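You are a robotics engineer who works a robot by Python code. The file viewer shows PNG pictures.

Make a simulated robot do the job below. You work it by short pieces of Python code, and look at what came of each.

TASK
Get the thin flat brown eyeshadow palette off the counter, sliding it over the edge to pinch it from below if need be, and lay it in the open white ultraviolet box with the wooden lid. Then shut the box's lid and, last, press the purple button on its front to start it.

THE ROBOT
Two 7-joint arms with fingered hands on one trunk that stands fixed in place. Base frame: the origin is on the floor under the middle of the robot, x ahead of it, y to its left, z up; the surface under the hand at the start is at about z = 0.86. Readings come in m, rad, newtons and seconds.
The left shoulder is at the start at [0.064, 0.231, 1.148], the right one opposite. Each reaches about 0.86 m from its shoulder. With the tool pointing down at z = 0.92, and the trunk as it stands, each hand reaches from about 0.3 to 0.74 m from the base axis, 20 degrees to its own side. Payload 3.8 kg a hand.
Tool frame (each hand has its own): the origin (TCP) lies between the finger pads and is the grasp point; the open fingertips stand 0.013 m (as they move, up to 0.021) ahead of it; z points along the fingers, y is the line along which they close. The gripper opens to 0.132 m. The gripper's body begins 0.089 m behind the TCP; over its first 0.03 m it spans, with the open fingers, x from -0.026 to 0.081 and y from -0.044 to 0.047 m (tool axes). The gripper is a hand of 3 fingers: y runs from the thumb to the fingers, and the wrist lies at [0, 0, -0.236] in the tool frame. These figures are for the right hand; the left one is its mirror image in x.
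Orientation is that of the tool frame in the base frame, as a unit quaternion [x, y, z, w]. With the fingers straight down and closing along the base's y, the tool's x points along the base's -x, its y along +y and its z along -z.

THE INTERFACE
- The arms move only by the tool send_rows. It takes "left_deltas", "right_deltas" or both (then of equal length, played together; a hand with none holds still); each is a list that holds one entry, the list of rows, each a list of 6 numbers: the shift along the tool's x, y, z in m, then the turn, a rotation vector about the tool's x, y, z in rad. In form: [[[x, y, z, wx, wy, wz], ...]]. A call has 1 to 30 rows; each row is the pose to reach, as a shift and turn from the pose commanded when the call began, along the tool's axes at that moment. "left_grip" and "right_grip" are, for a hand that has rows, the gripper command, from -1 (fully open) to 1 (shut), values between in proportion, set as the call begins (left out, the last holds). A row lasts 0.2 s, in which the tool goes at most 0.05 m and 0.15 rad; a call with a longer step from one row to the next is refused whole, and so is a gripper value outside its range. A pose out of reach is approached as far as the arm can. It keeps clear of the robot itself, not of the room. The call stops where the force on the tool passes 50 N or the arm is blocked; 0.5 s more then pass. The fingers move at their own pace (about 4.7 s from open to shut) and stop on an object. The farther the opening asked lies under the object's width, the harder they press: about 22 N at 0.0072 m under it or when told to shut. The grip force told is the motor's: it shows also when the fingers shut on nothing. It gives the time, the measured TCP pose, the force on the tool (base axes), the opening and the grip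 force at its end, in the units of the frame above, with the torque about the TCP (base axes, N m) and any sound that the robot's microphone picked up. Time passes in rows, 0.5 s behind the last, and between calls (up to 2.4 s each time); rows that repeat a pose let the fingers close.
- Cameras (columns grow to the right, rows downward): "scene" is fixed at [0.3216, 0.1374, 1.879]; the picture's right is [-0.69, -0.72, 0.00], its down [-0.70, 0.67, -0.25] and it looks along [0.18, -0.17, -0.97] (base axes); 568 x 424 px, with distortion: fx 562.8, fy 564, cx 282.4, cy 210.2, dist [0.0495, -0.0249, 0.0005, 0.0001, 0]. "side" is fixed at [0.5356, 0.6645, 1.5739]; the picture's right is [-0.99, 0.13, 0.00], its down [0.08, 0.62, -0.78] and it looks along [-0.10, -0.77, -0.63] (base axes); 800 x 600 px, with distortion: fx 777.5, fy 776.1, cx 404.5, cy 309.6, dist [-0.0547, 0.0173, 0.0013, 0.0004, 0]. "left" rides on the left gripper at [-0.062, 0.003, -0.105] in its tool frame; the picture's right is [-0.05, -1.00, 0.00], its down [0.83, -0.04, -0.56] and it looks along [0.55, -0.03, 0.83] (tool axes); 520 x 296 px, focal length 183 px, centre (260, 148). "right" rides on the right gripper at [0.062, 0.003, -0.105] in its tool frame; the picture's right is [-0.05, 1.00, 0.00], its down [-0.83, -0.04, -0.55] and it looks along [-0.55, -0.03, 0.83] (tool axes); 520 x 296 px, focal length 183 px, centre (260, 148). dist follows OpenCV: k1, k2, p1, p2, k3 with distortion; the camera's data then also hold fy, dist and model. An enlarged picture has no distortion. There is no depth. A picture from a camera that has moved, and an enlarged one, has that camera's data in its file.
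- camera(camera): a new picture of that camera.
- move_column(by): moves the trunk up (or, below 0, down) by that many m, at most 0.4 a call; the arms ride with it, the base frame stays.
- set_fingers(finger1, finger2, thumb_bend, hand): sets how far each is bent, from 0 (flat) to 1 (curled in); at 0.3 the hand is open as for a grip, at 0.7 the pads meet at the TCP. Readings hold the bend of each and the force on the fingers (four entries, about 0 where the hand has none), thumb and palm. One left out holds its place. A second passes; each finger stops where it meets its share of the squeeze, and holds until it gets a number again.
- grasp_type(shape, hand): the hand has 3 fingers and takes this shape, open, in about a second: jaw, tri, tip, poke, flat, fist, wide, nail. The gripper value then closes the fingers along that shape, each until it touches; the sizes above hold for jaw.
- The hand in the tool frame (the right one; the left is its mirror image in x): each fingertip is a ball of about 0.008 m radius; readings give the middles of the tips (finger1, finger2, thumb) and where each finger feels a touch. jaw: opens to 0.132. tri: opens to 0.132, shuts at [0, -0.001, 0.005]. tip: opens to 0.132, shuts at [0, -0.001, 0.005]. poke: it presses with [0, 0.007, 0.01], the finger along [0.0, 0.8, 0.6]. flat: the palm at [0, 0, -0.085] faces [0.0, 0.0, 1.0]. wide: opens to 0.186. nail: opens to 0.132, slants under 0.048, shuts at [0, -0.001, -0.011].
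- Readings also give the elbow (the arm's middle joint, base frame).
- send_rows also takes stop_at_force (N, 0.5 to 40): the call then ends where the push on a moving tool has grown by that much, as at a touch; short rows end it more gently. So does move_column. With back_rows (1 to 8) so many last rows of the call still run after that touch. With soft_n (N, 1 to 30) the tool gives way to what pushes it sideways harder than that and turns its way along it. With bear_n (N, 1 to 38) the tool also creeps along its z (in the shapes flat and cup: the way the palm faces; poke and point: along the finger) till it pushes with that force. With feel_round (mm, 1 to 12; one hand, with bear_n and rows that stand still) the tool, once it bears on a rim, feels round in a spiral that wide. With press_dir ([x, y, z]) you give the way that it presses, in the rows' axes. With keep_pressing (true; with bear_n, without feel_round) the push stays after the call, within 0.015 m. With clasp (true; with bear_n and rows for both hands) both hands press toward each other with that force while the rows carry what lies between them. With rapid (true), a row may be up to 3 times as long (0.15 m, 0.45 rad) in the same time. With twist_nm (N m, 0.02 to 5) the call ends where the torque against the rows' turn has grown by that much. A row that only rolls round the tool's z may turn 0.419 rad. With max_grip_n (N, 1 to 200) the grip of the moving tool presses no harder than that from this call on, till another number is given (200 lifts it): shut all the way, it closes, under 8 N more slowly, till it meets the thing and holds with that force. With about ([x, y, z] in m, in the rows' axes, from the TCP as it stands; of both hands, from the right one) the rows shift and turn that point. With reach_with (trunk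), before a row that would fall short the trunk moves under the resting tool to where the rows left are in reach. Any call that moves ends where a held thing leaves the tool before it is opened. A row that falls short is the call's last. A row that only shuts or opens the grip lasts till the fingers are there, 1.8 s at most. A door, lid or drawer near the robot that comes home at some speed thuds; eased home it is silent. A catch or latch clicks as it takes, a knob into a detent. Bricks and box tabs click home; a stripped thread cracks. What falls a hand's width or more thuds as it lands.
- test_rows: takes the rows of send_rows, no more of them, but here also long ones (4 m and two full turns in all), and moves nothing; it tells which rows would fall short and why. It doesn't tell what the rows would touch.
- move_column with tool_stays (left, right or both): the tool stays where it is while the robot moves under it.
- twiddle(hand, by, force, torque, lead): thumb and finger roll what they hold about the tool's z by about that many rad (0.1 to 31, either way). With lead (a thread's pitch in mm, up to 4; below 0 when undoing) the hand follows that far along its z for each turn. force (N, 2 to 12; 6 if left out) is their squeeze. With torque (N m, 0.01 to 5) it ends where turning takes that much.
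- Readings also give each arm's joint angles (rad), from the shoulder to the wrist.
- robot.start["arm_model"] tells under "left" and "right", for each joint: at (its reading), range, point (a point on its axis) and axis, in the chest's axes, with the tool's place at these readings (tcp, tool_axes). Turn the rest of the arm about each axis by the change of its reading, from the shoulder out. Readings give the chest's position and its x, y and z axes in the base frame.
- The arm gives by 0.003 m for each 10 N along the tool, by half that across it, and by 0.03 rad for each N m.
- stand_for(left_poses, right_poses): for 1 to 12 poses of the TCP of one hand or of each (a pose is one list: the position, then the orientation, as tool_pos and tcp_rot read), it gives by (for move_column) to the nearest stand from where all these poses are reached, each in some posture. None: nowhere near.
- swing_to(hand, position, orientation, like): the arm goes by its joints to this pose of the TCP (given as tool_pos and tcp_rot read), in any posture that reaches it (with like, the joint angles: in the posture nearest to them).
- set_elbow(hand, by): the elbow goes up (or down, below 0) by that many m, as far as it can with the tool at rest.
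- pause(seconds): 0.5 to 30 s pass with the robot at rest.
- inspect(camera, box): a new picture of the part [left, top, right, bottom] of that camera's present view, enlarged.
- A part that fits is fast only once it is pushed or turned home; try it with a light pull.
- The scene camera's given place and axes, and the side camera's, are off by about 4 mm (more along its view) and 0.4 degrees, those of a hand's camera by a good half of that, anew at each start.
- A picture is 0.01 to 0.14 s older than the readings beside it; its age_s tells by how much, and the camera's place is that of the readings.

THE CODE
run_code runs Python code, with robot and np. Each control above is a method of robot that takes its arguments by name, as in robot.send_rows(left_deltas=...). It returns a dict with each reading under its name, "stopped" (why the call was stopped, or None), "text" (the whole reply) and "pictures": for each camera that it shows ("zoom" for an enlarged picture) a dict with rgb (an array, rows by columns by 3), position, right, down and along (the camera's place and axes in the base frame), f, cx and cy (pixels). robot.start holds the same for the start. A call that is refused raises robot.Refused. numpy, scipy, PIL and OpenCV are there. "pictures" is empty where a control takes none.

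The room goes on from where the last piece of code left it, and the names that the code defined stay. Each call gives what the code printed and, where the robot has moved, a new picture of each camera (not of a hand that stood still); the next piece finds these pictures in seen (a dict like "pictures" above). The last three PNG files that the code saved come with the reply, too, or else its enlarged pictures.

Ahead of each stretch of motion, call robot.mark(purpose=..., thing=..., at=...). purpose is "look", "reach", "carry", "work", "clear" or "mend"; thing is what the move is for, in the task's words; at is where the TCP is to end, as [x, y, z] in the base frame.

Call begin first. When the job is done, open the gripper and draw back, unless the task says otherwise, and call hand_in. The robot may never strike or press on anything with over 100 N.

Request:
begin()

```text
The code runs in /workdir/runs/start0.
t: 0.0
left_tool_pos: [0.3151, 0.1977, 1.2721]
left_tcp_rot: [0.0, 1.0, 0.0, 0.0]
left_force: [-0.6, 0.1, 0.1]
left_moment: [0.01, 0.01, 0.01]
left_width: 0.1319
left_grip_force: 0.1
left_shape: jaw
left_bend: [0.3, 0.3, 0.3]
left_finger forces: [0.1, 0.0, 0.0, 0.0, 0.0, 0.0]
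left_fingertips: [[-0.0117, 0.0737, 0.0044], [0.0117, 0.0743, 0.0055], [-0.0008, -0.0744, 0.0036]]
left_joint angles: [2.843, 1.349, -1.503, 1.758, -0.679, 2.011, -0.377]
left_elbow: [0.2025, 0.4303, 1.3619]
right_tool_pos: [0.4243, -0.1143, 1.2288]
right_tcp_rot: [0.001, 1.0, 0.0, 0.001]
right_force: [0.3, -0.3, -1.2]
right_moment: [-0.01, -0.04, -0.03]
right_width: 0.1318
right_grip_force: 0.0
right_shape: jaw
right_bend: [0.3, 0.3, 0.3]
right_finger forces: [0.0, 0.0, 0.0, 0.0, 0.0, 0.1]
right_fingertips: [[0.0119, 0.0746, 0.0051], [-0.0118, 0.0735, 0.0048], [-0.0004, -0.0751, 0.0043]]
right_joint angles: [2.733, 1.044, -1.649, 1.499, -0.812, 1.82, 2.621]
right_elbow: [0.262, -0.3488, 1.3718]
trunk travel left (down, up): [-0.419, 0.063]
chest position: [0.0261, 0.0012, 1.121]
chest axes: [[0.9332, 0.0, -0.3594], [0.0, 1.0, 0.0], [0.3594, 0.0, 0.9332]]
at 0 s; pictures: scene, right, left, side
```

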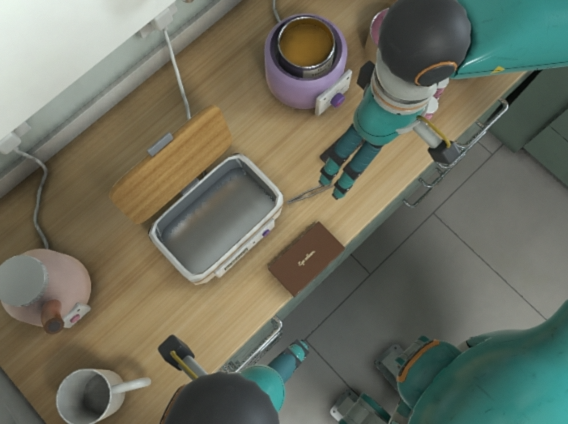

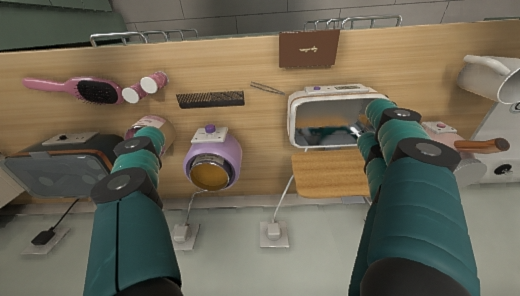

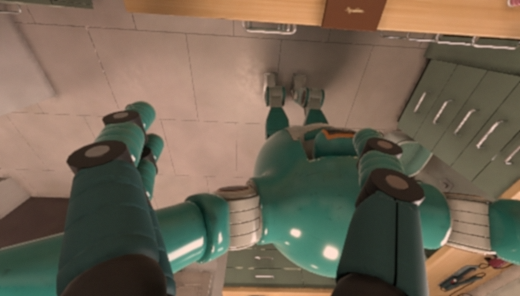

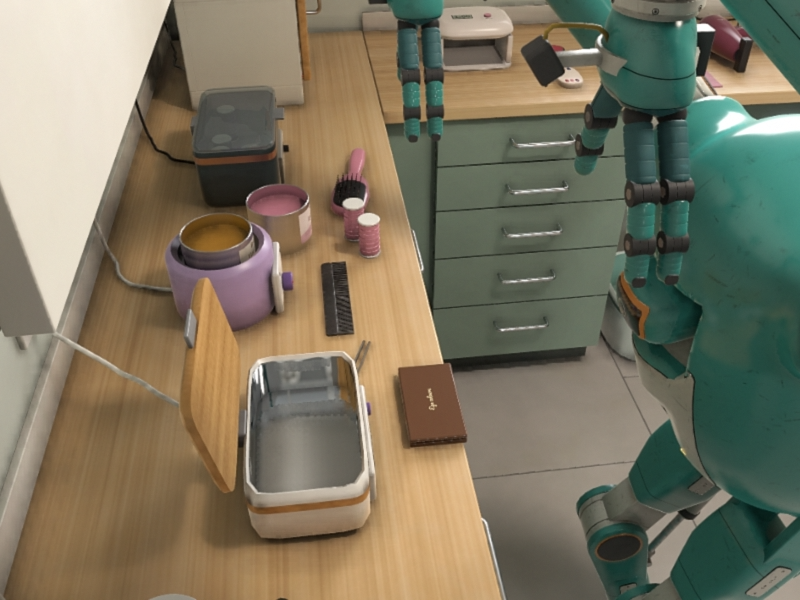

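```python
import json
print(robot.start.keys())
print(robot.start['arm_model'])
for k,p in robot.start['pictures'].items():
    print(k,{a:(b if a!='rgb' else b.shape) for a,b in p.items()})
z1=robot.inspect(camera='side',box=[360,320,520,470])
z2=robot.inspect(camera='scene',box=[240,190,370,310])
z3=robot.inspect(camera='side',box=[160,260,410,560])
for z in (z1,z2,z3):
    print({a:(b if a!='rgb' else b.shape) for a,b in z['pictures']['zoom'].items()})
```

```text
dict_keys(['stopped', 'text', 't', 'left_tool_pos', 'left_tcp_rot', 'left_force', 'left_moment', 'left_width', 'left_grip_force', 'left_shape', 'left_bend', 'left_finger forces', 'left_fingertips', 'left_joint angles', 'left_elbow', 'right_tool_pos', 'right_tcp_rot', 'right_force', 'right_moment', 'right_width', 'right_grip_force', 'right_shape', 'right_bend', 'right_finger forces', 'right_fingertips', 'right_joint angles', 'right_elbow', 'trunk travel left (down, up)', 'chest position', 'chest axes', 'pictures', 'arm_model'])
{'left': {'at': [2.84349, 1.34879, -1.5022, 1.75824, -0.67963, 2.00992, -0.37647], 'range': [[-1.15192, 2.96706], [-0.40143, 2.56563], [-2.56563, 2.56563], [0.03491, 2.51327], [-2.86234, 2.86234], [-2.00713, 2.00713], [-3.00197, 3.00197]], 'point': [[0.02, 0.1739, 0.0], [0.026, 0.2311, 0.0381], [0.0402, 0.2976, 0.1069], [0.0788, 0.4312, 0.2871], [0.0991, 0.3671, 0.3607], [0.1311, 0.197, 0.4655], [0.1509, 0.1969, 0.4142]], 'axis': [[0.0, -0.9553, -0.2955], [-0.9559, -0.0868, 0.2806], [-0.1465, -0.6873, -0.7115], [0.9711, 0.0372, -0.2358], [-0.158, 0.8408, -0.5178], [0.8678, 0.3684, 0.3334], [-0.3592, 0.0016, 0.9333]], 'slides': [False, False, False, False, False, False, False], 'tcp': [0.216, 0.1966, 0.2449], 'tool_axes': [[-0.9333, -0.0007, -0.3592], [-0.0001, 1.0, -0.0017], [0.3592,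 -0.0016, -0.9333]]}, 'right': {'at': [2.73249, 1.04458, -1.64934, 1.49994, -0.81158, 1.82055, 2.62201], 'range': [[-1.15192, 2.96706], [-0.40143, 2.56563], [-2.56563, 2.56563], [0.03491, 2.51327], [-2.86234, 2.86234], [-2.00713, 2.00713], [-3.00197, 3.00197]], 'point': [[0.02, -0.1739, 0.0], [0.0281, -0.2314, 0.0374], [0.0564, -0.2747, 0.1191], [0.1325, -0.3499, 0.32], [0.1747, -0.285, 0.3827], [0.2477, -0.1149, 0.4646], [0.2675, -0.1149, 0.4133]], 'axis': [[0.0, -0.9553, 0.2955], [0.9175, -0.1175, -0.38], [0.2925, -0.448, 0.8448], [-0.8935, 0.1866, 0.4084], [0.3605, 0.8404, 0.4047], [-0.8092, 0.4976, -0.3123], [0.3603, 0.0005, -0.9328]], 'slides': [False, False, False, False, False, False, False], 'tcp': [0.3329, -0.1148, 0.2441], 'tool_axes': [[-0.9328, 0.0011, -0.3603], [0.0009, 1.0, 0.0009], [0.3603, 0.0005, -0.9328]]}}
scene {'position': array([0.3216, 0.1374, 1.879 ]), 'right': array([-0.6905, -0.7234,  0.    ]), 'down': array([-0.6999,  0.6681, -0.2524]), 'along': array([ 0.1826, -0.1743, -0.9676]), 'f': 562.8, 'cx': 282.4, 'cy': 210.2, 'fy': 564.0, 'dist': array([ 0.0495, -0.0249,  0.0005,  0.0001,  0.    ]), 'model': 'radial', 'age_s': 0.087, 'rgb': (424, 568, 3)}
right {'position': array([ 0.3638, -0.1122,  1.334 ]), 'right': array([0.0547, 0.9985, 0.0012]), 'down': array([ 0.8307, -0.0462,  0.5548]), 'along': array([ 0.554 , -0.0293, -0.832 ]), 'f': 183.4, 'cx': 260.0, 'cy': 148.0, 'age_s': 0.105, 'rgb': (296, 520, 3)}
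left {'position': array([0.3772, 0.199 , 1.3763]), 'right': array([ 0.0532, -0.9986,  0.0024]), 'down': array([-0.8302, -0.0428,  0.5559]), 'along': array([-0.5549, -0.0315, -0.8313]), 'f': 183.4, 'cx': 260.0, 'cy': 148.0, 'age_s': 0.091, 'rgb': (296, 520, 3)}
side {'position': array([0.5356, 0.6645, 1.5739]), 'right': array([-0.9918,  0.1278,  0.    ]), 'down': array([ 0.0803,  0.6235, -0.7777]), 'along': array([-0.0994, -0.7713, -0.6286]), 'f': 777.5, 'cx': 404.5, 'cy': 309.6, 'fy': 776.1, 'dist': array([-0.0547,  0.0173,  0.0013,  0.0004,  0.    ]), 'model': 'radial', 'age_s': 0.116, 'rgb': (600, 800, 3)}
{'position': array([0.5356, 0.6645, 1.5739]), 'right': array([-0.9918,  0.1278,  0.    ]), 'down': array([ 0.0803,  0.6235, -0.7777]), 'along': array([-0.0994, -0.7713, -0.6286]), 'f': 3103.8, 'cx': 257.7, 'cy': -41.5, 'age_s': 0.116, 'rgb': (602, 800, 3)}
{'position': array([0.3216, 0.1374, 1.879 ]), 'right': array([-0.6905, -0.7234,  0.    ]), 'down': array([-0.6999,  0.6681, -0.2524]), 'along': array([ 0.1826, -0.1743, -0.9676]), 'f': 1982.3, 'cx': 204.4, 'cy': 71.0, 'age_s': 0.087, 'rgb': (421, 568, 3)}
{'position': array([0.5356, 0.6645, 1.5739]), 'right': array([-0.9918,  0.1278,  0.    ]), 'down': array([ 0.0803,  0.6235, -0.7777]), 'along': array([-0.0994, -0.7713, -0.6286]), 'f': 1542.3, 'cx': 639.5, 'cy': 99.3, 'age_s': 0.116, 'rgb': (602, 800, 3)}
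at 0 s; pictures: 002_zoom.png, 003_zoom.png, 004_zoom.png
```

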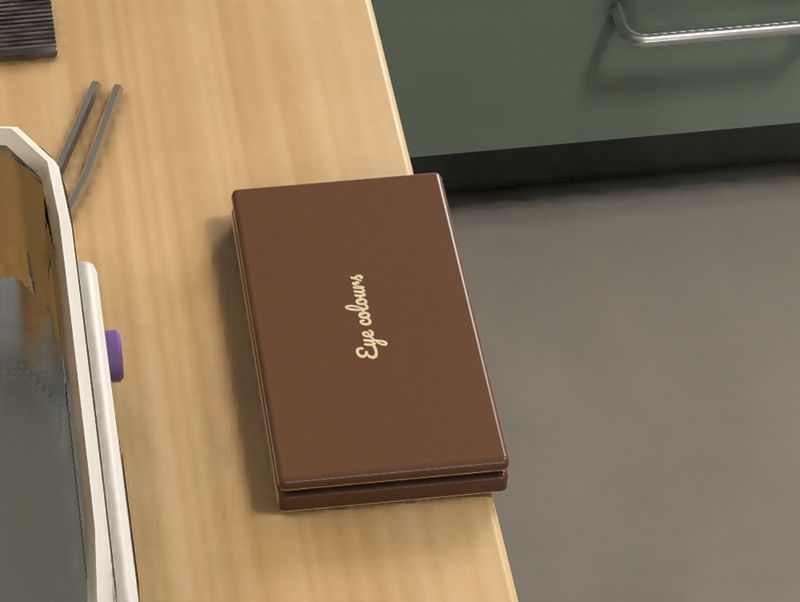

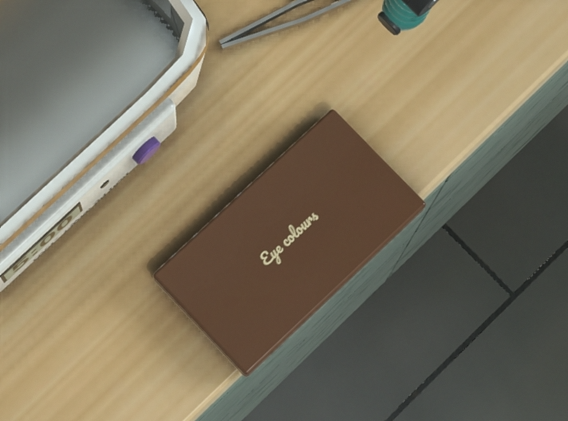

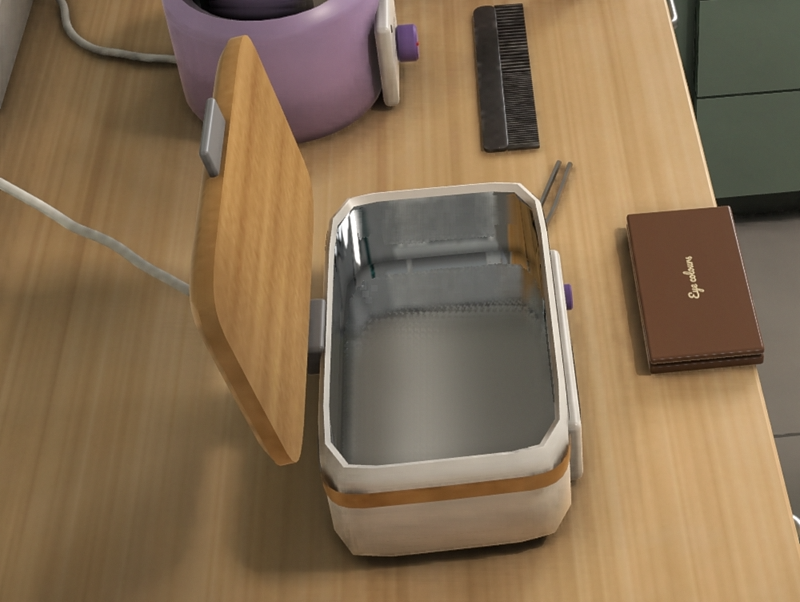

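```python
Zs1=z1['pictures']['zoom'];Zc1=z2['pictures']['zoom'];Zs2=z3['pictures']['zoom']
import cv2
from PIL import Image
def ray(c,u,v):
    if 'dist' in c:
        K=np.array([[c['f'],0,c['cx']],[0,c.get('fy',c['f']),c['cy']],[0,0,1]])
        x,y=cv2.undistortPoints(np.array([[[u,v]]],float),K,np.array(c['dist'])).ravel()
    else:
        x=(u-c['cx'])/c['f'];y=(v-c['cy'])/c['f']
    d=np.array(c['along'])+x*np.array(c['right'])+y*np.array(c['down'])
    return np.array(c['position']),d/np.linalg.norm(d)
def onz(c,u,v,z):
    p,d=ray(c,u,v);return p+d*(z-p[2])/d[2]
def tri(*obs):
    A=np.zeros((3,3));b=np.zeros(3);R=[]
    for c,u,v in obs:
        p,d=ray(c,u,v);M=np.eye(3)-np.outer(d,d);A+=M;b+=M@p;R.append((p,M))
    x=np.linalg.solve(A,b)
    return x,[np.linalg.norm(M@(x-p)) for p,M in R]
def proj(c,P):
    q=np.array(P)-c['position'];z=q@c['along'];x=q@c['right']/z;y=q@c['down']/z
    if 'dist' in c:
        k1,k2,p1,p2,k3=c['dist'];r=x*x+y*y;s=1+k1*r+k2*r*r
        x,y=x*s+2*p1*x*y+p2*(r+2*x*x),y*s+p1*(r+2*y*y)+2*p2*x*y
    return np.array([c['cx']+c['f']*x,c['cy']+c.get('fy',c['f'])*y])
np.set_printoptions(precision=4,suppress=True)
for n,a,b in [('far right',(233,191),(332,109)),('near right',(440,173),(426,206)),('near left',(509,461),(246,375)),('far left',(279,481),(154,274))]:
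    print(n,tri((Zs1,*a),(Zc1,*b)))
Zc2=robot.inspect(camera='scene',box=[100,95,300,295])['pictures']['zoom']
Zr1=robot.inspect(camera='right',box=[240,15,400,135])['pictures']['zoom']
Zc3=robot.inspect(camera='scene',box=[195,200,295,290])['pictures']['zoom']
```

```text
far right (array([ 0.4495, -0.0776,  0.872 ]), [np.float64(0.0013414166529726991), np.float64(0.001341416652972678)])
near right (array([ 0.3799, -0.0766,  0.8725]), [np.float64(0.0007323282850734762), np.float64(0.0007323282850734905)])
near left (array([0.3815, 0.0507, 0.8726]), [np.float64(0.000921050060938857), np.float64(0.0009210500609388905)])
far left (array([0.4509, 0.049 , 0.8719]), [np.float64(0.0010120602796483912), np.float64(0.0010120602796484532)])
at 0 s; pictures: 005_zoom.png, 006_zoom.png, 007_zoom.png
```

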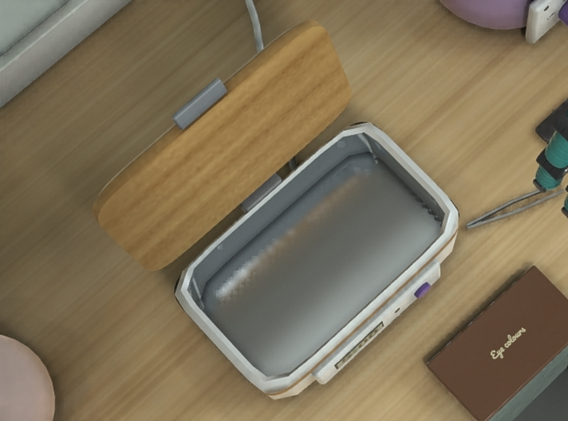

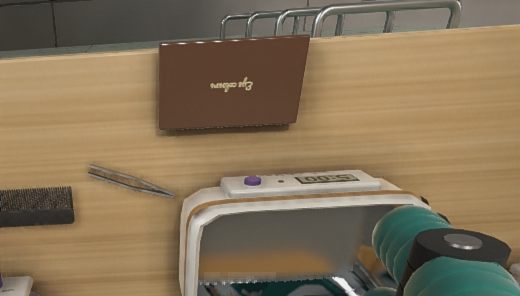

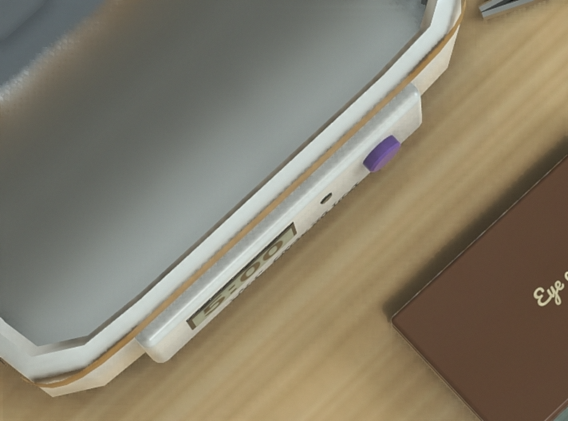

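```python
Zs3=robot.inspect(camera='side',box=[230,335,390,455])['pictures']['zoom']
Zs4=robot.inspect(camera='side',box=[225,430,385,550])['pictures']['zoom']
Zs5=robot.inspect(camera='side',box=[130,270,290,390])['pictures']['zoom']
print('edge',onz(Zs1,412,170,.86),onz(Zs1,495,500,.86),onz(Zs1,518,600,.86),onz(Zs1,371,0,.86))
print(onz(Zc1,195,421,.86),onz(Zc1,568,60,.86))
print(onz(Zr1,0,59,.86),onz(Zr1,520,25,.86))
print([proj(Zr1,p) for p in ([ 0.4495, -0.0776,  0.872 ],[ 0.3799, -0.0766,  0.8725],[0.3815, 0.0507, 0.8726],[0.4509, 0.049 , 0.8719])])
print(onz(Zs1,281,511,.86),onz(Zs1,507,490,.86))
```

```text
edge [ 0.3856 -0.0922  0.86  ] [0.385  0.0548 0.86  ] [0.3855 0.0932 0.86  ] [ 0.3853 -0.1827  0.86  ]
[0.3843 0.0841 0.86  ] [ 0.3847 -0.1903  0.86  ]
[ 0.3826 -0.2138  0.86  ] [0.3822 0.2434 0.86  ]
[array([152.6074, 132.0778]), array([153.4082,  46.0959]), array([301.6459,  38.7443]), array([286.5466, 125.7616])]
[0.4495 0.0508 0.86  ] [0.3807 0.0514 0.86  ]
at 0 s; pictures: 008_zoom.png, 009_zoom.png, 010_zoom.png
```

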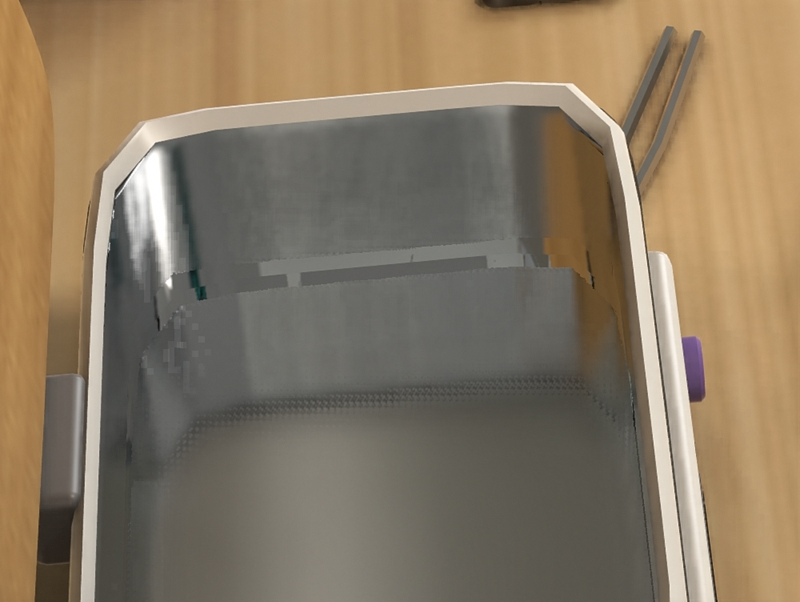

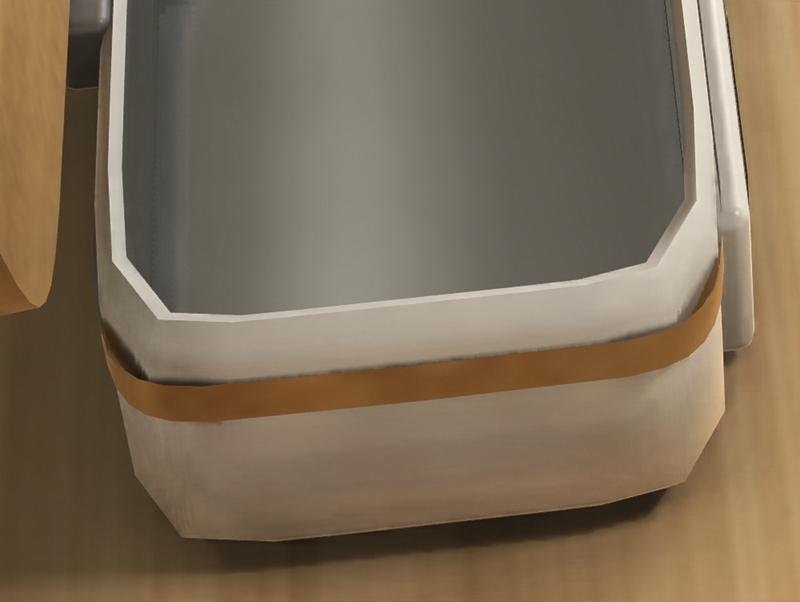

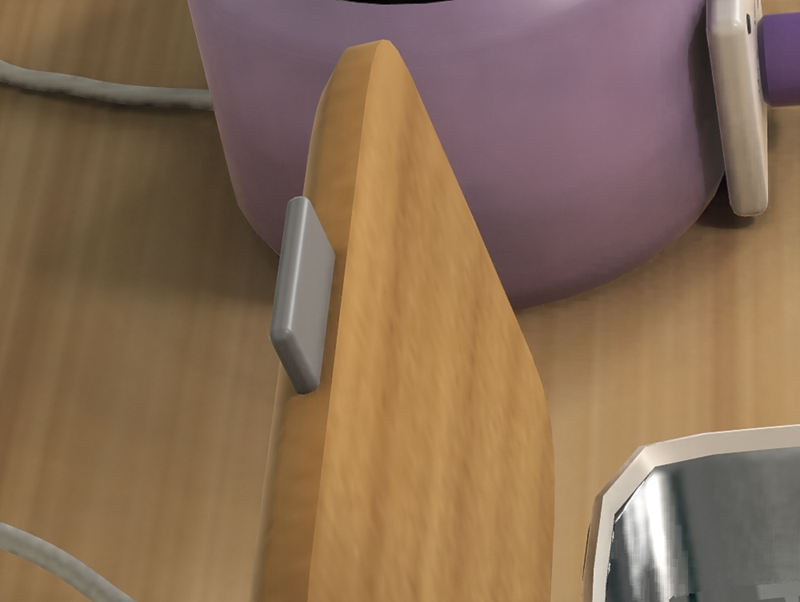

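```python
Zc4=robot.inspect(camera='scene',box=[205,145,305,220])['pictures']['zoom']
Zc5=robot.inspect(camera='scene',box=[135,210,235,290])['pictures']['zoom']
Zc6=robot.inspect(camera='scene',box=[100,100,240,230])['pictures']['zoom']
```

```text
at 0 s; pictures: 011_zoom.png, 012_zoom.png, 013_zoom.png
```

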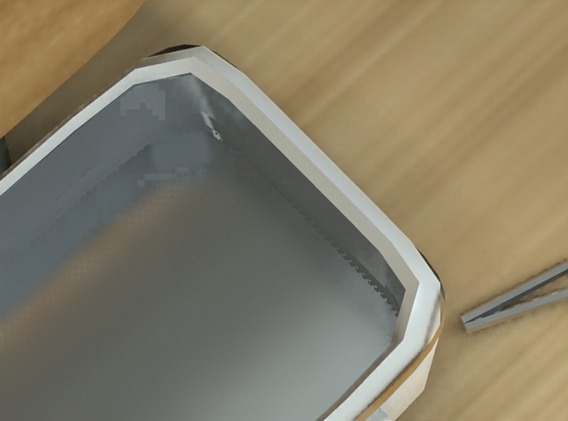

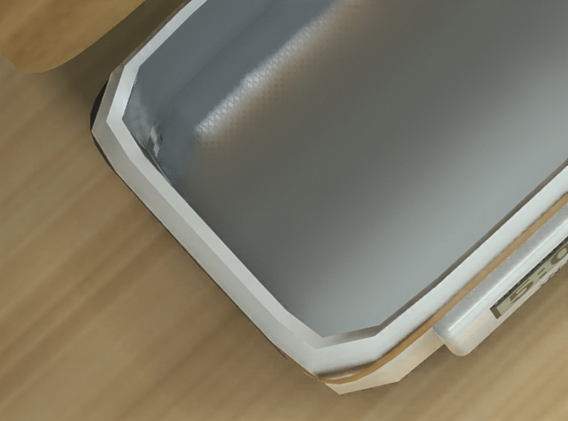

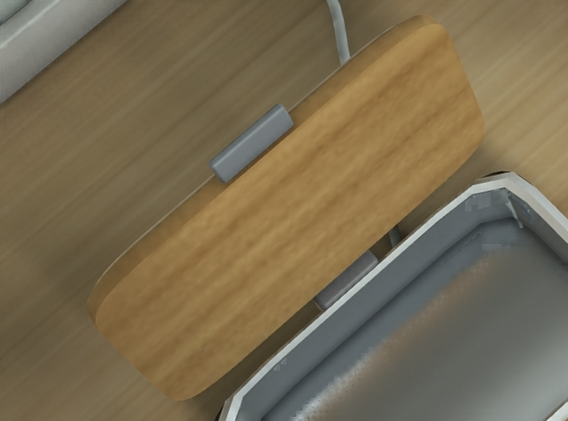

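```python
def T(n,*o):
    x,e=tri(*o);print(n,x,np.round(e,4));return x
# inner rim corners
T('in far-right a',(Zs3,155,142),(Zc4,191,72))
T('in far-right b',(Zs3,114,191),(Zc4,135,84))
T('in near-right a',(Zs3,560,107),(Zc4,406,289))
T('in near-right b',(Zs3,603,150),(Zc4,392,345))
T('top far-right a',(Zs3,146,121),(Zc4,192,58))
T('top far-right b',(Zs3,102,172),(Zc4,135,69))
T('top near-right a',(Zs3,567,84),(Zc4,420,283))
T('top near-right b',(Zs3,612,128),(Zc4,404,341))
T('top far-left a',(Zs4,160,320),(Zc5,107,121))
T('top far-left b',(Zs4,113,262),(Zc5,123,66))
T('top near-left a',(Zs4,655,267),(Zc5,317,348))
T('top near-left b',(Zs4,696,201),(Zc5,376,336))
T('bottom near-left a',(Zs4,685,482),(Zc5,340,394))
T('bottom near-left b',(Zs4,725,411),(Zc5,398,381))
T('button',(Zs3,701,369),(Zc3,385,156),(Zr1,252,180))
T('button',(Zs3,701,369),(Zc3,385,156))
T('tab right',(Zs5,297,199),(Zc6,280,106))
T('tab left',(Zs5,281,333),(Zc6,213,165))
T('tab base left',(Zs5,318,390),(Zc6,226,183))
T('tab base right',(Zs5,335,254),(Zc6,293,124))
T('hinge right',(Zs3,80,377),(Zc6,377,259))
T('hinge left',(Zs3,76,500),(Zc6,323,308))
T('panel left top',(Zs4,740,210),(Zc5,443,336))
T('panel left bot',(Zs4,748,347),(Zc5,463,355))
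```

```text
in far-right a [ 0.6218 -0.0425  0.9329] [0.0017 0.0017]
in far-right b [ 0.6313 -0.0271  0.9321] [0.0017 0.0017]
in near-right a [ 0.5233 -0.0425  0.9327] [0.0016 0.0016]
in near-right b [ 0.5138 -0.0273  0.9312] [0.0014 0.0014]
top far-right a [ 0.6235 -0.0449  0.9378] [0.0017 0.0017]
top far-right b [ 0.6337 -0.0298  0.9362] [0.0017 0.0017]
top near-right a [ 0.521  -0.0463  0.9367] [0.0015 0.0015]
top near-right b [ 0.5112 -0.0301  0.9356] [0.0014 0.0014]
top far-left a [0.623  0.1575 0.937 ] [0.0017 0.0017]
top far-left b [0.633  0.1419 0.9377] [0.0019 0.0019]
top near-left a [0.5213 0.157  0.9366] [0.0011 0.0011]
top near-left b [0.5113 0.1409 0.9366] [0.0011 0.0011]
bottom near-left a [0.5181 0.1631 0.8708] [0.0013 0.0013]
bottom near-left b [0.5078 0.146  0.8709] [0.0013 0.0013]
button [0.494  0.0133 0.8957] [0.0015 0.0035 0.0023]
button [0.4949 0.0101 0.8912] [0.0018 0.0018]
tab right [0.6749 0.0352 1.0847] [0.0018 0.0018]
tab left [0.6745 0.0765 1.0842] [0.0017 0.0017]
tab base left [0.67   0.0767 1.0691] [0.0018 0.0018]
tab base right [0.6702 0.0348 1.0695] [0.0021 0.0021]
hinge right [0.6379 0.0361 0.935 ] [0.0024 0.0024]
hinge left [0.6369 0.0753 0.9369] [0.002 0.002]
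panel left top [0.5011 0.1252 0.9129] [0.001 0.001]
panel left bot [0.5005 0.124  0.8635] [0.0012 0.0012]
at 0 s; pictures: none, as the robot has not moved
```

```python
S=robot.start['pictures']
def line_from(c1,a,b,c2,c,d):
    p1,d1=ray(c1,*a);_,d2=ray(c1,*b);n=np.cross(d1,d2)
    out=[]
    for uv in (c,d):
        p,dd=ray(c2,*uv);out.append(p+dd*((p1-p)@n)/(dd@n))
    return out
print('cabinet bottom front edge',line_from(S['scene'],(0,139),(175,0),S['side'],(52,333),(170,0)))
a=robot.inspect(camera='side',box=[510,0,750,300])
b=robot.inspect(camera='scene',box=[300,50,480,210])
c=robot.inspect(camera='right',box=[260,70,420,210])
Zr2=c['pictures']['zoom']
```

```text
cabinet bottom front edge [array([0.6099, 0.4961, 1.4385]), array([0.6083, 0.214 , 1.441 ])]
at 0 s; pictures: 014_zoom.png, 015_zoom.png, 016_zoom.png
```

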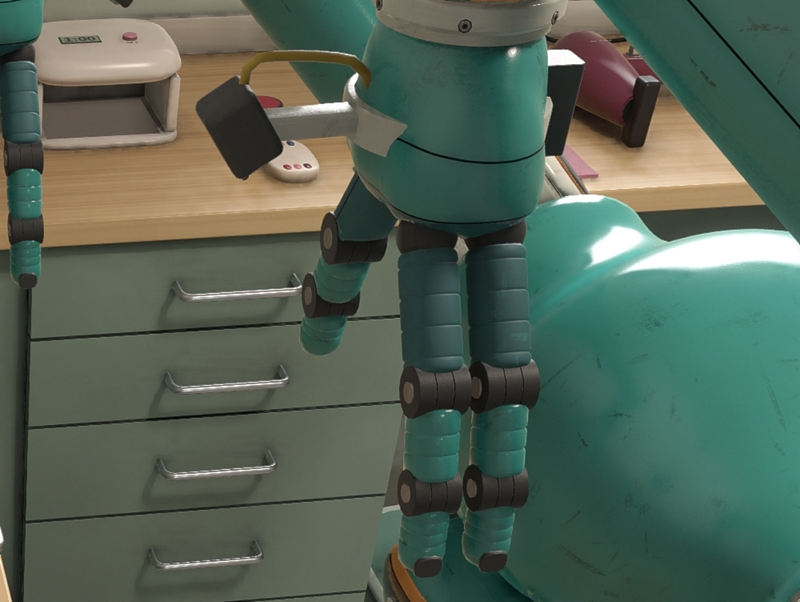

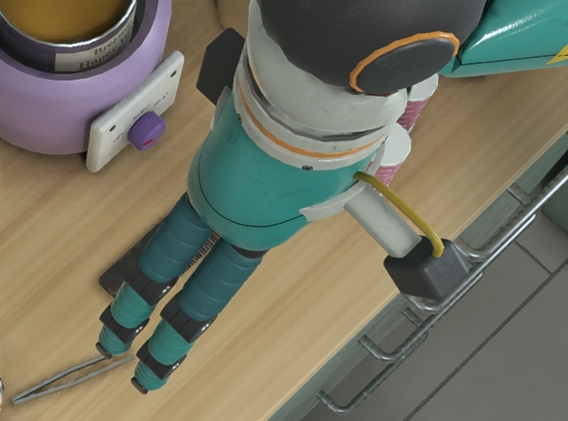

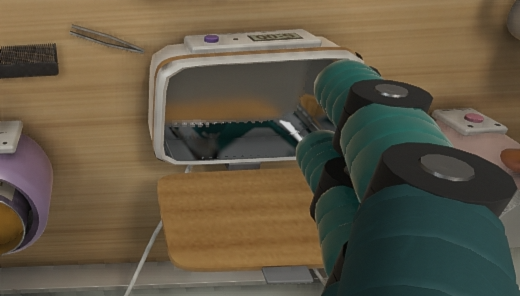

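```python
from scipy.spatial.transform import Rotation as Rot, Slerp
Za=a['pictures']['zoom'];Zb=b['pictures']['zoom']
def onx(c,u,v,x):
    p,d=ray(c,u,v);return p+d*(x-p[0])/d[0]
def ony(c,u,v,y):
    p,d=ray(c,u,v);return p+d*(y-p[1])/d[1]
PL=np.array(robot.start['left_tool_pos']);RL=Rot.from_quat(robot.start['left_tcp_rot'])
PR=np.array(robot.start['right_tool_pos']);RR=Rot.from_quat(robot.start['right_tcp_rot'])
for n,uv,x in [('j2',(408,390),.338),('j3',(405,492),.337),('j1',(402,232),.338),('tj2',(328,238),.327),('tj3',(308,295),.326)]:
    print(n,RL.inv().apply(onx(Za,*uv,x)-PL))
for t in robot.start['left_fingertips']: print(proj(Za,PL+RL.apply(t)))
for t in robot.start['right_fingertips']: print(proj(Za,PR+RR.apply(t)),proj(Zb,PR+RR.apply(t)))
# joints from the hand camera
for n,uv in [('j2',(447,167)),('j3',(391,92))]:
    for dx in (.022,.024):
        print(n,RR.inv().apply(onx(Zr2,*uv,PR[0]-dx)-PR))
for n,uv in [('tj2',(118,183)),('tj3',(132,143))]:
    for dx in (.010,.012):
        print(n,RR.inv().apply(onx(S['right'],*uv,PR[0]-dx)-PR))
for t in robot.start['right_fingertips']: print(proj(Zr2,PR+RR.apply(t)))
q=[0,1,0,0]
print(robot.stand_for(right_poses=[[.415,-.0136,.873]+q,[.572,.0557,.885]+q,[.572,.0557,.98]+q])['text'])
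```

```text
j2 [-0.0229  0.0565 -0.0487]
j3 [-0.0219  0.0678 -0.0163]
j1 [-0.0229  0.0291 -0.0909]
tj2 [-0.0119 -0.0605 -0.047 ]
tj3 [-0.0109 -0.0746 -0.0157]
[429.1108 550.3272]
[495.243 548.764]
[325.2741 336.4011]
[ 28.9924 273.2402] [143.4037 385.297 ]
[-17.4708 274.29  ] [108.7889 347.6328]
[-32.281  158.1405] [348.0207 158.4582]
j2 [ 0.022   0.0582 -0.0529]
j2 [ 0.024   0.0553 -0.0556]
j3 [ 0.0221  0.0679 -0.0234]
j3 [ 0.0241  0.0644 -0.0277]
tj2 [ 0.0098 -0.059  -0.0504]
tj2 [ 0.0118 -0.0566 -0.0526]
tj3 [ 0.0098 -0.0721 -0.0184]
tj3 [ 0.0118 -0.0692 -0.0218]
[339.9461  84.9733]
[315.6513 152.562 ]
[-134.6312  144.4154]
by: -0.1
at 0 s; pictures: scene, side
```

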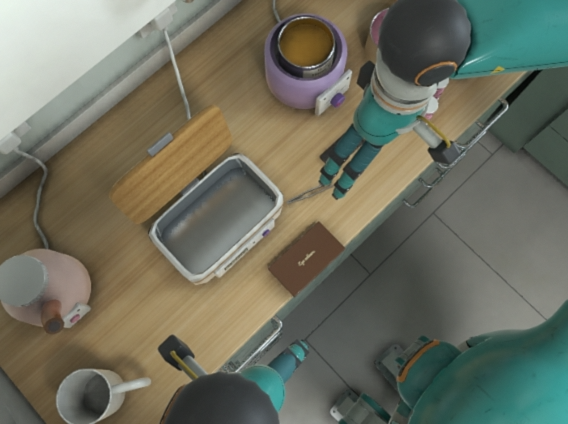

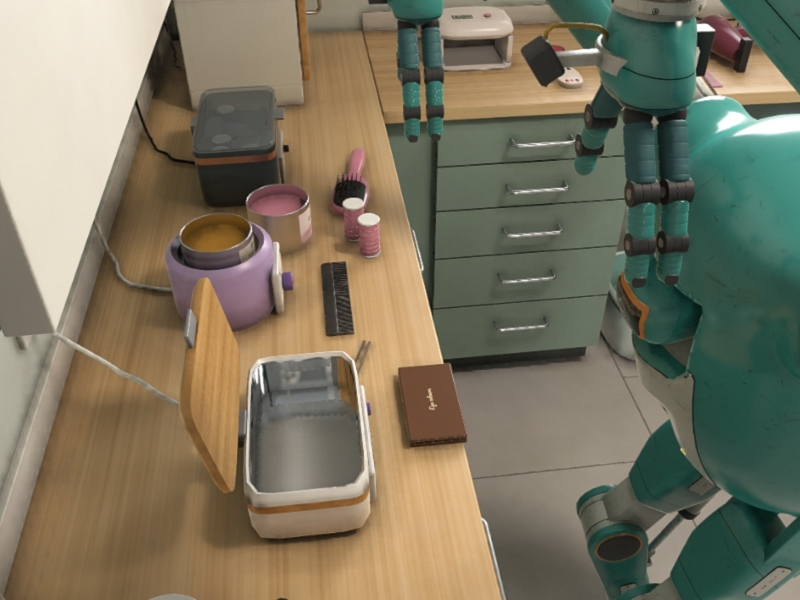

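```python
cur={'right':(PR.copy(),RR),'left':(PL.copy(),RL)}
def rows_for(poses,hand='right',base=None):
    p0,R0=base or cur[hand]
    return [list(map(float,np.r_[R0.inv().apply(np.array(p)-p0),(R0.inv()*R).as_rotvec()])) for p,R in poses]
Rd=Rot.from_quat([0,1,0,0])
def test(poses,hand='right'):
    r=robot.test_rows(**{hand+'_deltas':[rows_for(poses,hand)]});print(r['text']);return r
test([([.415,-.0136,.873],Rd)])
test([([.415,-.0136,.873],Rd),([.415,-.0136,.98],Rd),([.572,.0557,.98],Rd),([.572,.0557,.88],Rd)])
def Rtilt(deg):
    t=np.radians(deg);z=np.array([np.sin(t),0,-np.cos(t)]);y=np.array([np.cos(t),0,np.sin(t)])
    return Rot.from_matrix(np.c_[np.cross(y,z),y,z])
for h in ('right','left'):
    print(h)
    test([([.572,.0557,1.1],Rd),([.66,.0557,1.12],Rtilt(20)),([.67,.0557,1.075],Rtilt(20)),([.56,.0557,1.05],Rtilt(40)),([.495,.0557,.95],Rtilt(60)),([.45,.01,.9],Rtilt(45)),([.49,.01,.9],Rtilt(45))],h)
for p in ([.415,-.0136,.873],[.572,.0557,.885],[.572,.0557,.98]):
    print(p,robot.stand_for(right_poses=[p+q])['text'],robot.stand_for(left_poses=[p+q])['text'])
```

```text
every row is in reach
right fingertips at the last pose, as now bent (base frame): [[0.403, 0.06, 0.869], [0.427, 0.06, 0.869], [0.415, -0.089, 0.87]]
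every row is in reach
right fingertips at the last pose, as now bent (base frame): [[0.56, 0.13, 0.876], [0.584, 0.13, 0.876], [0.572, -0.019, 0.877]]
right
right hand would fall short: row 2, 3, 4, 5, 6, 7 (row 2: joint 3, 7 at its end (1 is at the shoulder); short by 0.036 m and 0.663 rad; another posture of the arm reaches the last pose; with reach_with the robot looks for a place from which the rows are in reach)
right fingertips at the last pose, as now bent (base frame): [[0.546, 0.022, 0.949], [0.546, -0.002, 0.949], [0.439, 0.01, 0.845]]
left
every row is in reach
left fingertips at the last pose, as now bent (base frame): [[0.546, -0.003, 0.949], [0.546, 0.021, 0.949], [0.44, 0.008, 0.845]]
[0.415, -0.0136, 0.873] by: 0.0 by: 0.0
[0.572, 0.0557, 0.885] by: -0.1 by: -0.1
[0.572, 0.0557, 0.98] by: 0.0 by: 0.0
at 0 s; pictures: scene, side
```

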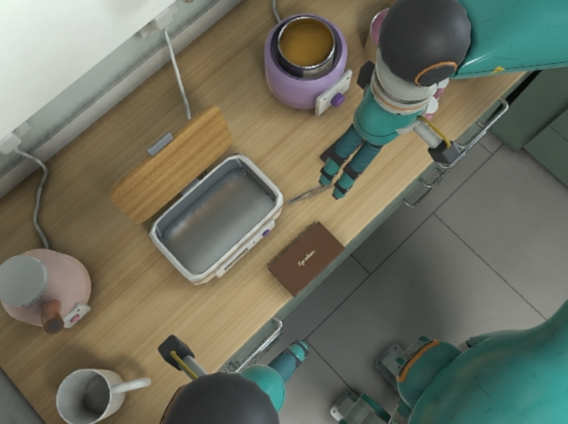

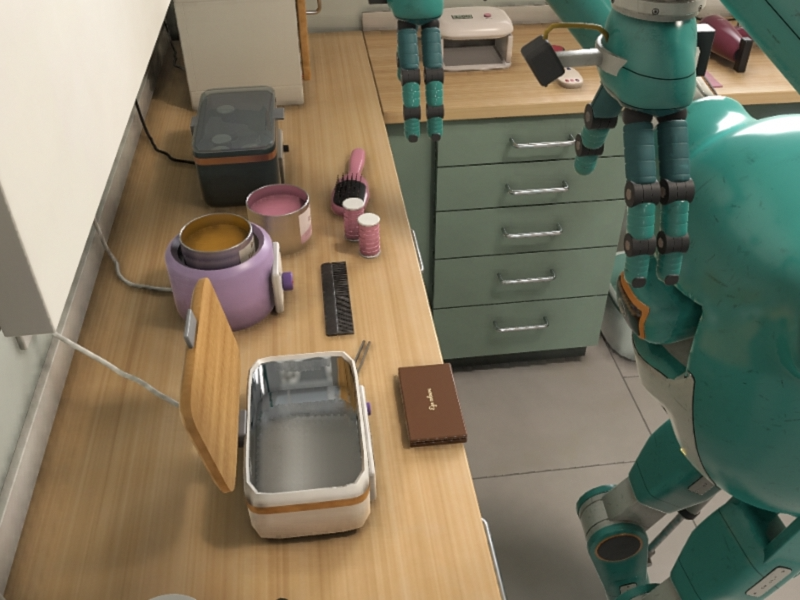

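```python
last={}
def upd(r):
    last.update({k:v for k,v in r.items() if k!='pictures'})
    return r
def show(r,hand='right'):
    print('t',r.get('t'),'stopped:',r['stopped'])
    for k in ('tool_pos','tcp_rot','force','moment','width','grip_force','bend','finger forces','fingertips','joint angles'):
        print(' ',k,r.get(hand+'_'+k))
    for l in r['text'].split('\n'):
        if not l.startswith(('left_','right_','t:','chest axes','trunk')) or 'touch' in l: print('  >',l)
def meas(hand='right'):
    return np.array(last[hand+'_tool_pos']),Rot.from_quat(last[hand+'_tcp_rot'])
def ease(n):
    t=np.arange(1,n+1)/n;return .5-.5*np.cos(np.pi*t)
def bez(P,s):
    P=[np.array(p,float) for p in P]
    while len(P)>1: P=[(1-s)*P[i]+s*P[i+1] for i in range(len(P)-1)]
    return P[0]
def path(hand,ctrl,R1,n):
    p0,R0=cur[hand];sl=Slerp([0,1],Rot.concatenate([R0,R1]))
    return [(bez([p0]+list(ctrl),s),sl(min(s,1))) for s in ease(n)]
def go(poses,hand='right',**kw):
    r=upd(robot.send_rows(**{hand+'_deltas':[rows_for(poses,hand)]},**kw))
    if r['stopped'] or 'bear_n' in kw or 'soft_n' in kw: cur[hand]=meas(hand)
    else: cur[hand]=(np.array(poses[-1][0],float),poses[-1][1])
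    show(r,hand);return r
Rp=Rot.from_euler('z',-0.8,degrees=True)*Rd
gw=lambda w:1-2*w/0.186
robot.mark(purpose='reach',thing='eyeshadow palette',at=[.414,-.011,.874])
r=upd(robot.grasp_type(shape='wide',hand='right'));show(r)
r=go(path('right',[[.414,-.011,1.03],[.414,-.011,.90]],Rp,15),right_grip=gw(.144))
```

```text
t 0.9 stopped: None
  tool_pos [0.4243, -0.1143, 1.2288]
  tcp_rot [0.001, 1.0, 0.0, 0.001]
  force [0.2, -0.3, 0.1]
  moment [0.03, -0.02, -0.01]
  width 0.1856
  grip_force 0.1
  bend [0.02, 0.02, 0.0]
  finger forces [0.0, 0.1, 0.1, 0.0, 0.0, 0.1]
  fingertips [[0.0124, 0.1021, -0.0125], [-0.0118, 0.1027, -0.0126], [-0.0004, -0.1006, -0.0154]]
  joint angles [2.733, 1.044, -1.649, 1.499, -0.812, 1.82, 2.621]
  > chest position: [0.0261, 0.0012, 1.121]
t 4.3 stopped: None
  tool_pos [0.4142, -0.0111, 0.9008]
  tcp_rot [0.004, 1.0, -0.001, -0.001]
  force [1.1, -1.0, 0.6]
  moment [-0.02, 0.05, -0.03]
  width 0.1438
  grip_force 0.0
  bend [0.24, 0.24, 0.24]
  finger forces [0.0, 0.0, 0.0, 0.1, 0.0, 0.1]
  fingertips [[0.012, 0.0793, 0.002], [-0.0127, 0.0801, 0.0019], [0.0004, -0.0813, 0.0016]]
  joint angles [2.44, 0.682, -1.995, 1.897, -1.121, 0.962, 3.009]
  > right joints allow a turn about the tool's z of: [0.698, -6.109]
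  > chest position: [0.0274, -0.0001, 1.1204]
at 4 s; pictures: scene, right, side
```

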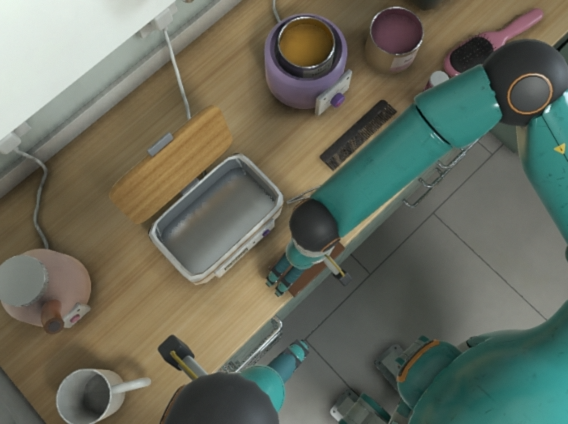

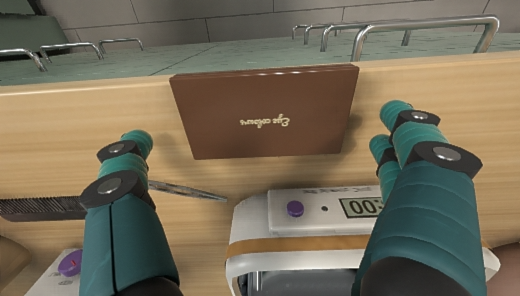

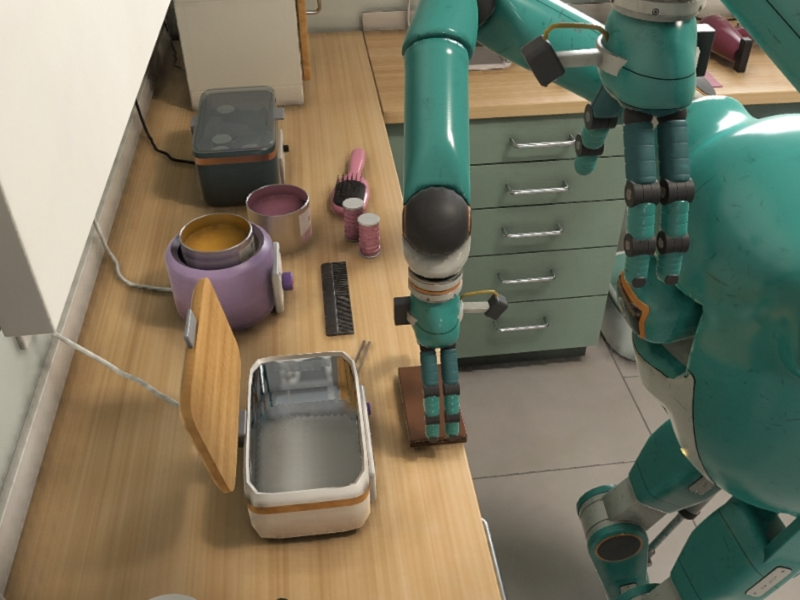

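```python
H1=seen['right']
Zr3=robot.inspect(camera='right',box=[155,50,375,175])['pictures']['zoom']
Zr4=robot.inspect(camera='right',box=[220,170,400,280])['pictures']['zoom']
Zs6=robot.inspect(camera='side',box=[365,355,499,455])['pictures']['zoom']
p,R=meas()
for t in last['right_fingertips']: print(proj(Zs6,p+R.apply(t)),proj(H1,p+R.apply(t)))
```

```text
[522.2225 467.1624] [389.3222 112.0333]
[396.6157 481.6208] [378.6006 145.5533]
[348.0157 -75.2925] [142.4818 140.4513]
at 4 s; pictures: 033_zoom.png, 034_zoom.png, 035_zoom.png
```

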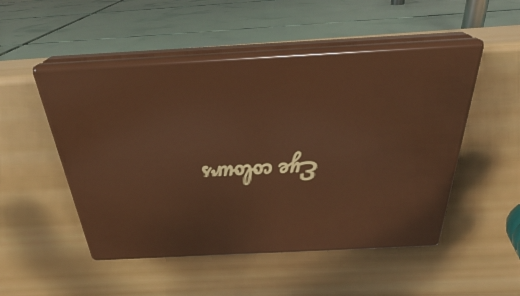

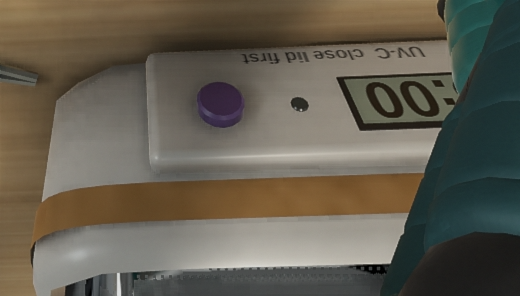

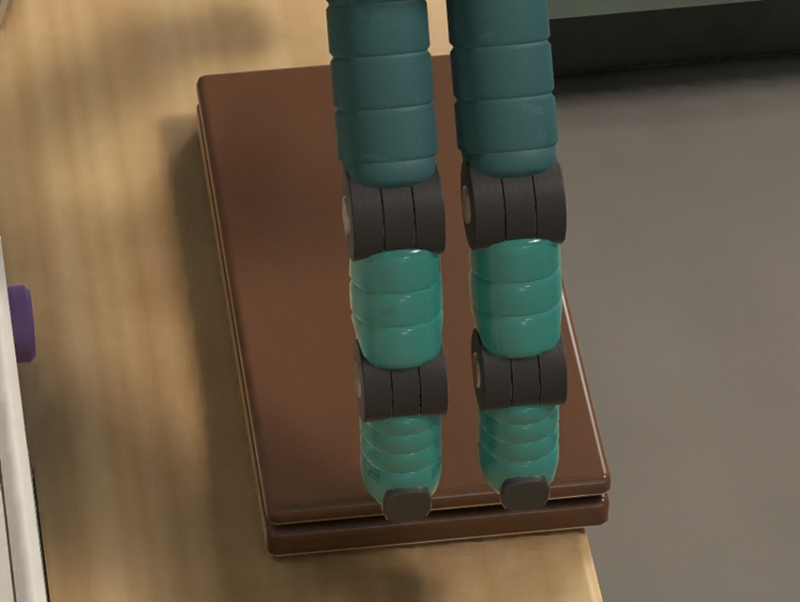

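```python
for z in (.870,.872,.874):
    C=np.array([onz(Zr3,*uv,z) for uv in [(32,67),(484,41),(438,245),(92,260)]])
    print(z,C,C.mean(0),np.linalg.norm(C[0]-C[1]),np.linalg.norm(C[2]-C[3]))
for uv,uw in zip([(32,67),(484,41),(438,245),(92,260)],[(159,42),(310,36),(296,124),(160,130)]):
    T('c',(Zr3,*uv),(Zr1,*uw))
T('button',(Zs3,703,369),(Zc3,385,156),(Zr4,219,101))
print(onx(Zr4,219,101,.494),onx(Zr4,196,101,.494),onx(Zr4,243,101,.494))
for uv,t in zip([(396,115),(137,143)],[last['right_fingertips'][0],last['right_fingertips'][2]]):
    w=p+R.apply(t);print(w,onz(H1,*uv,w[2]))
Zr5=robot.inspect(camera='right',box=[350,85,470,185])['pictures']['zoom']
Zr6=robot.inspect(camera='right',box=[70,110,190,210])['pictures']['zoom']
for t in last['right_fingertips']: print(proj(Zr5,p+R.apply(t)),proj(Zr6,p+R.apply(t)))
```

```text
0.87 [[ 0.3803 -0.0755  0.87  ]
 [ 0.3814  0.058   0.87  ]
 [ 0.4541  0.0577  0.87  ]
 [ 0.4532 -0.0767  0.87  ]] [ 0.4172 -0.0091  0.87  ] 0.13356830268173586 0.13433952408837957
0.872 [[ 0.3799 -0.0745  0.872 ]
 [ 0.381   0.0571  0.872 ]
 [ 0.4526  0.0567  0.872 ]
 [ 0.4517 -0.0756  0.872 ]] [ 0.4163 -0.0091  0.872 ] 0.13159826871887845 0.13235811517852145
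0.874 [[ 0.3795 -0.0735  0.874 ]
 [ 0.3806  0.0561  0.874 ]
 [ 0.4511  0.0557  0.874 ]
 [ 0.4502 -0.0746  0.874 ]] [ 0.4154 -0.0091  0.874 ] 0.12962823475602098 0.13037670626866335
c [ 0.3779 -0.0719  0.8777] [0.0009 0.0009]
c [0.3801 0.0561 0.875 ] [0.0006 0.0006]
c [0.449  0.0551 0.8769] [0.0007 0.0007]
c [ 0.4463 -0.0715  0.8798] [0.0004 0.0004]
button [0.4944 0.0128 0.8951] [0.002  0.0031 0.0017]
[0.494  0.0144 0.8957] [0.494  0.0066 0.8953] [0.494  0.0224 0.8961]
[0.4028 0.0683 0.8987] [0.4051 0.0731 0.8987]
[ 0.4131 -0.0924  0.8994] [ 0.4149 -0.097   0.8994]
[198.678   80.0706] [1027.478     6.0706]
[166.9517 179.26  ] [995.7517 105.26  ]
[-531.7487  164.1627] [297.0513  90.1627]
at 4 s; pictures: 036_zoom.png, 037_zoom.png
```

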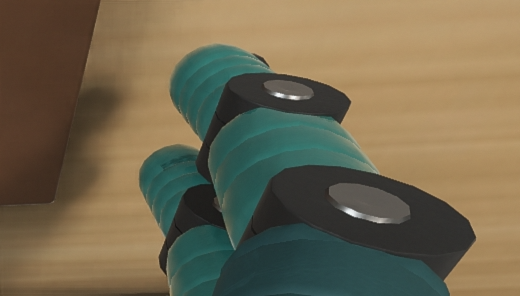

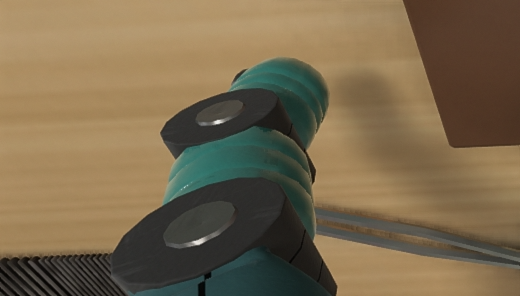

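```python
robot.mark(purpose='reach',thing='eyeshadow palette',at=[.415,-.009,.874])
r=go(path('right',[[.415,-.009,.89],[.415,-.009,.874]],Rp,6),stop_at_force=4)
if not r['stopped']:
    r=go([cur['right']],right_grip=1,max_grip_n=10)
```

```text
t 6.1 stopped: None
  tool_pos [0.4137, -0.0094, 0.8754]
  tcp_rot [0.004, 1.0, 0.0, 0.0]
  force [0.1, 1.0, -0.4]
  moment [-0.01, 0.0, 0.0]
  width 0.1438
  grip_force 0.0
  bend [0.24, 0.24, 0.24]
  finger forces [0.0, 0.0, 0.1, 0.1, 0.0, 0.1]
  fingertips [[0.012, 0.0793, 0.002], [-0.0127, 0.0801, 0.0019], [0.0004, -0.0813, 0.0016]]
  joint angles [2.447, 0.625, -2.073, 1.887, -1.115, 0.869, 3.009]
  > right joints allow a turn about the tool's z of: [0.698, -6.109]
  > chest position: [0.0275, -0.0001, 1.12]
t 7.8 stopped: None
  tool_pos [0.4136, -0.0093, 0.8755]
  tcp_rot [0.004, 1.0, -0.002, 0.0]
  force [0.3, 0.1, 0.9]
  moment [-0.03, -0.01, -0.01]
  width 0.1273
  grip_force 9.6
  bend [0.33, 0.33, 0.31]
  finger forces [4.4, 4.5, 0.1, 0.1, 9.0, 0.0]
  fingertips [[0.0115, 0.0693, 0.0058], [-0.0118, 0.0687, 0.0055], [-0.0002, -0.0718, 0.0051]]
  joint angles [2.447, 0.623, -2.073, 1.885, -1.115, 0.873, 3.007]
  > right_touch: [[0.0118, 0.0635, 0.0045], [-0.0122, 0.0627, 0.0037], [-0.0003, -0.0653, 0.001]]
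  > right joints allow a turn about the tool's z of: [0.698, -6.109]
  > chest position: [0.0275, -0.0, 1.1199]
at 8 s; pictures: scene, right, side
```

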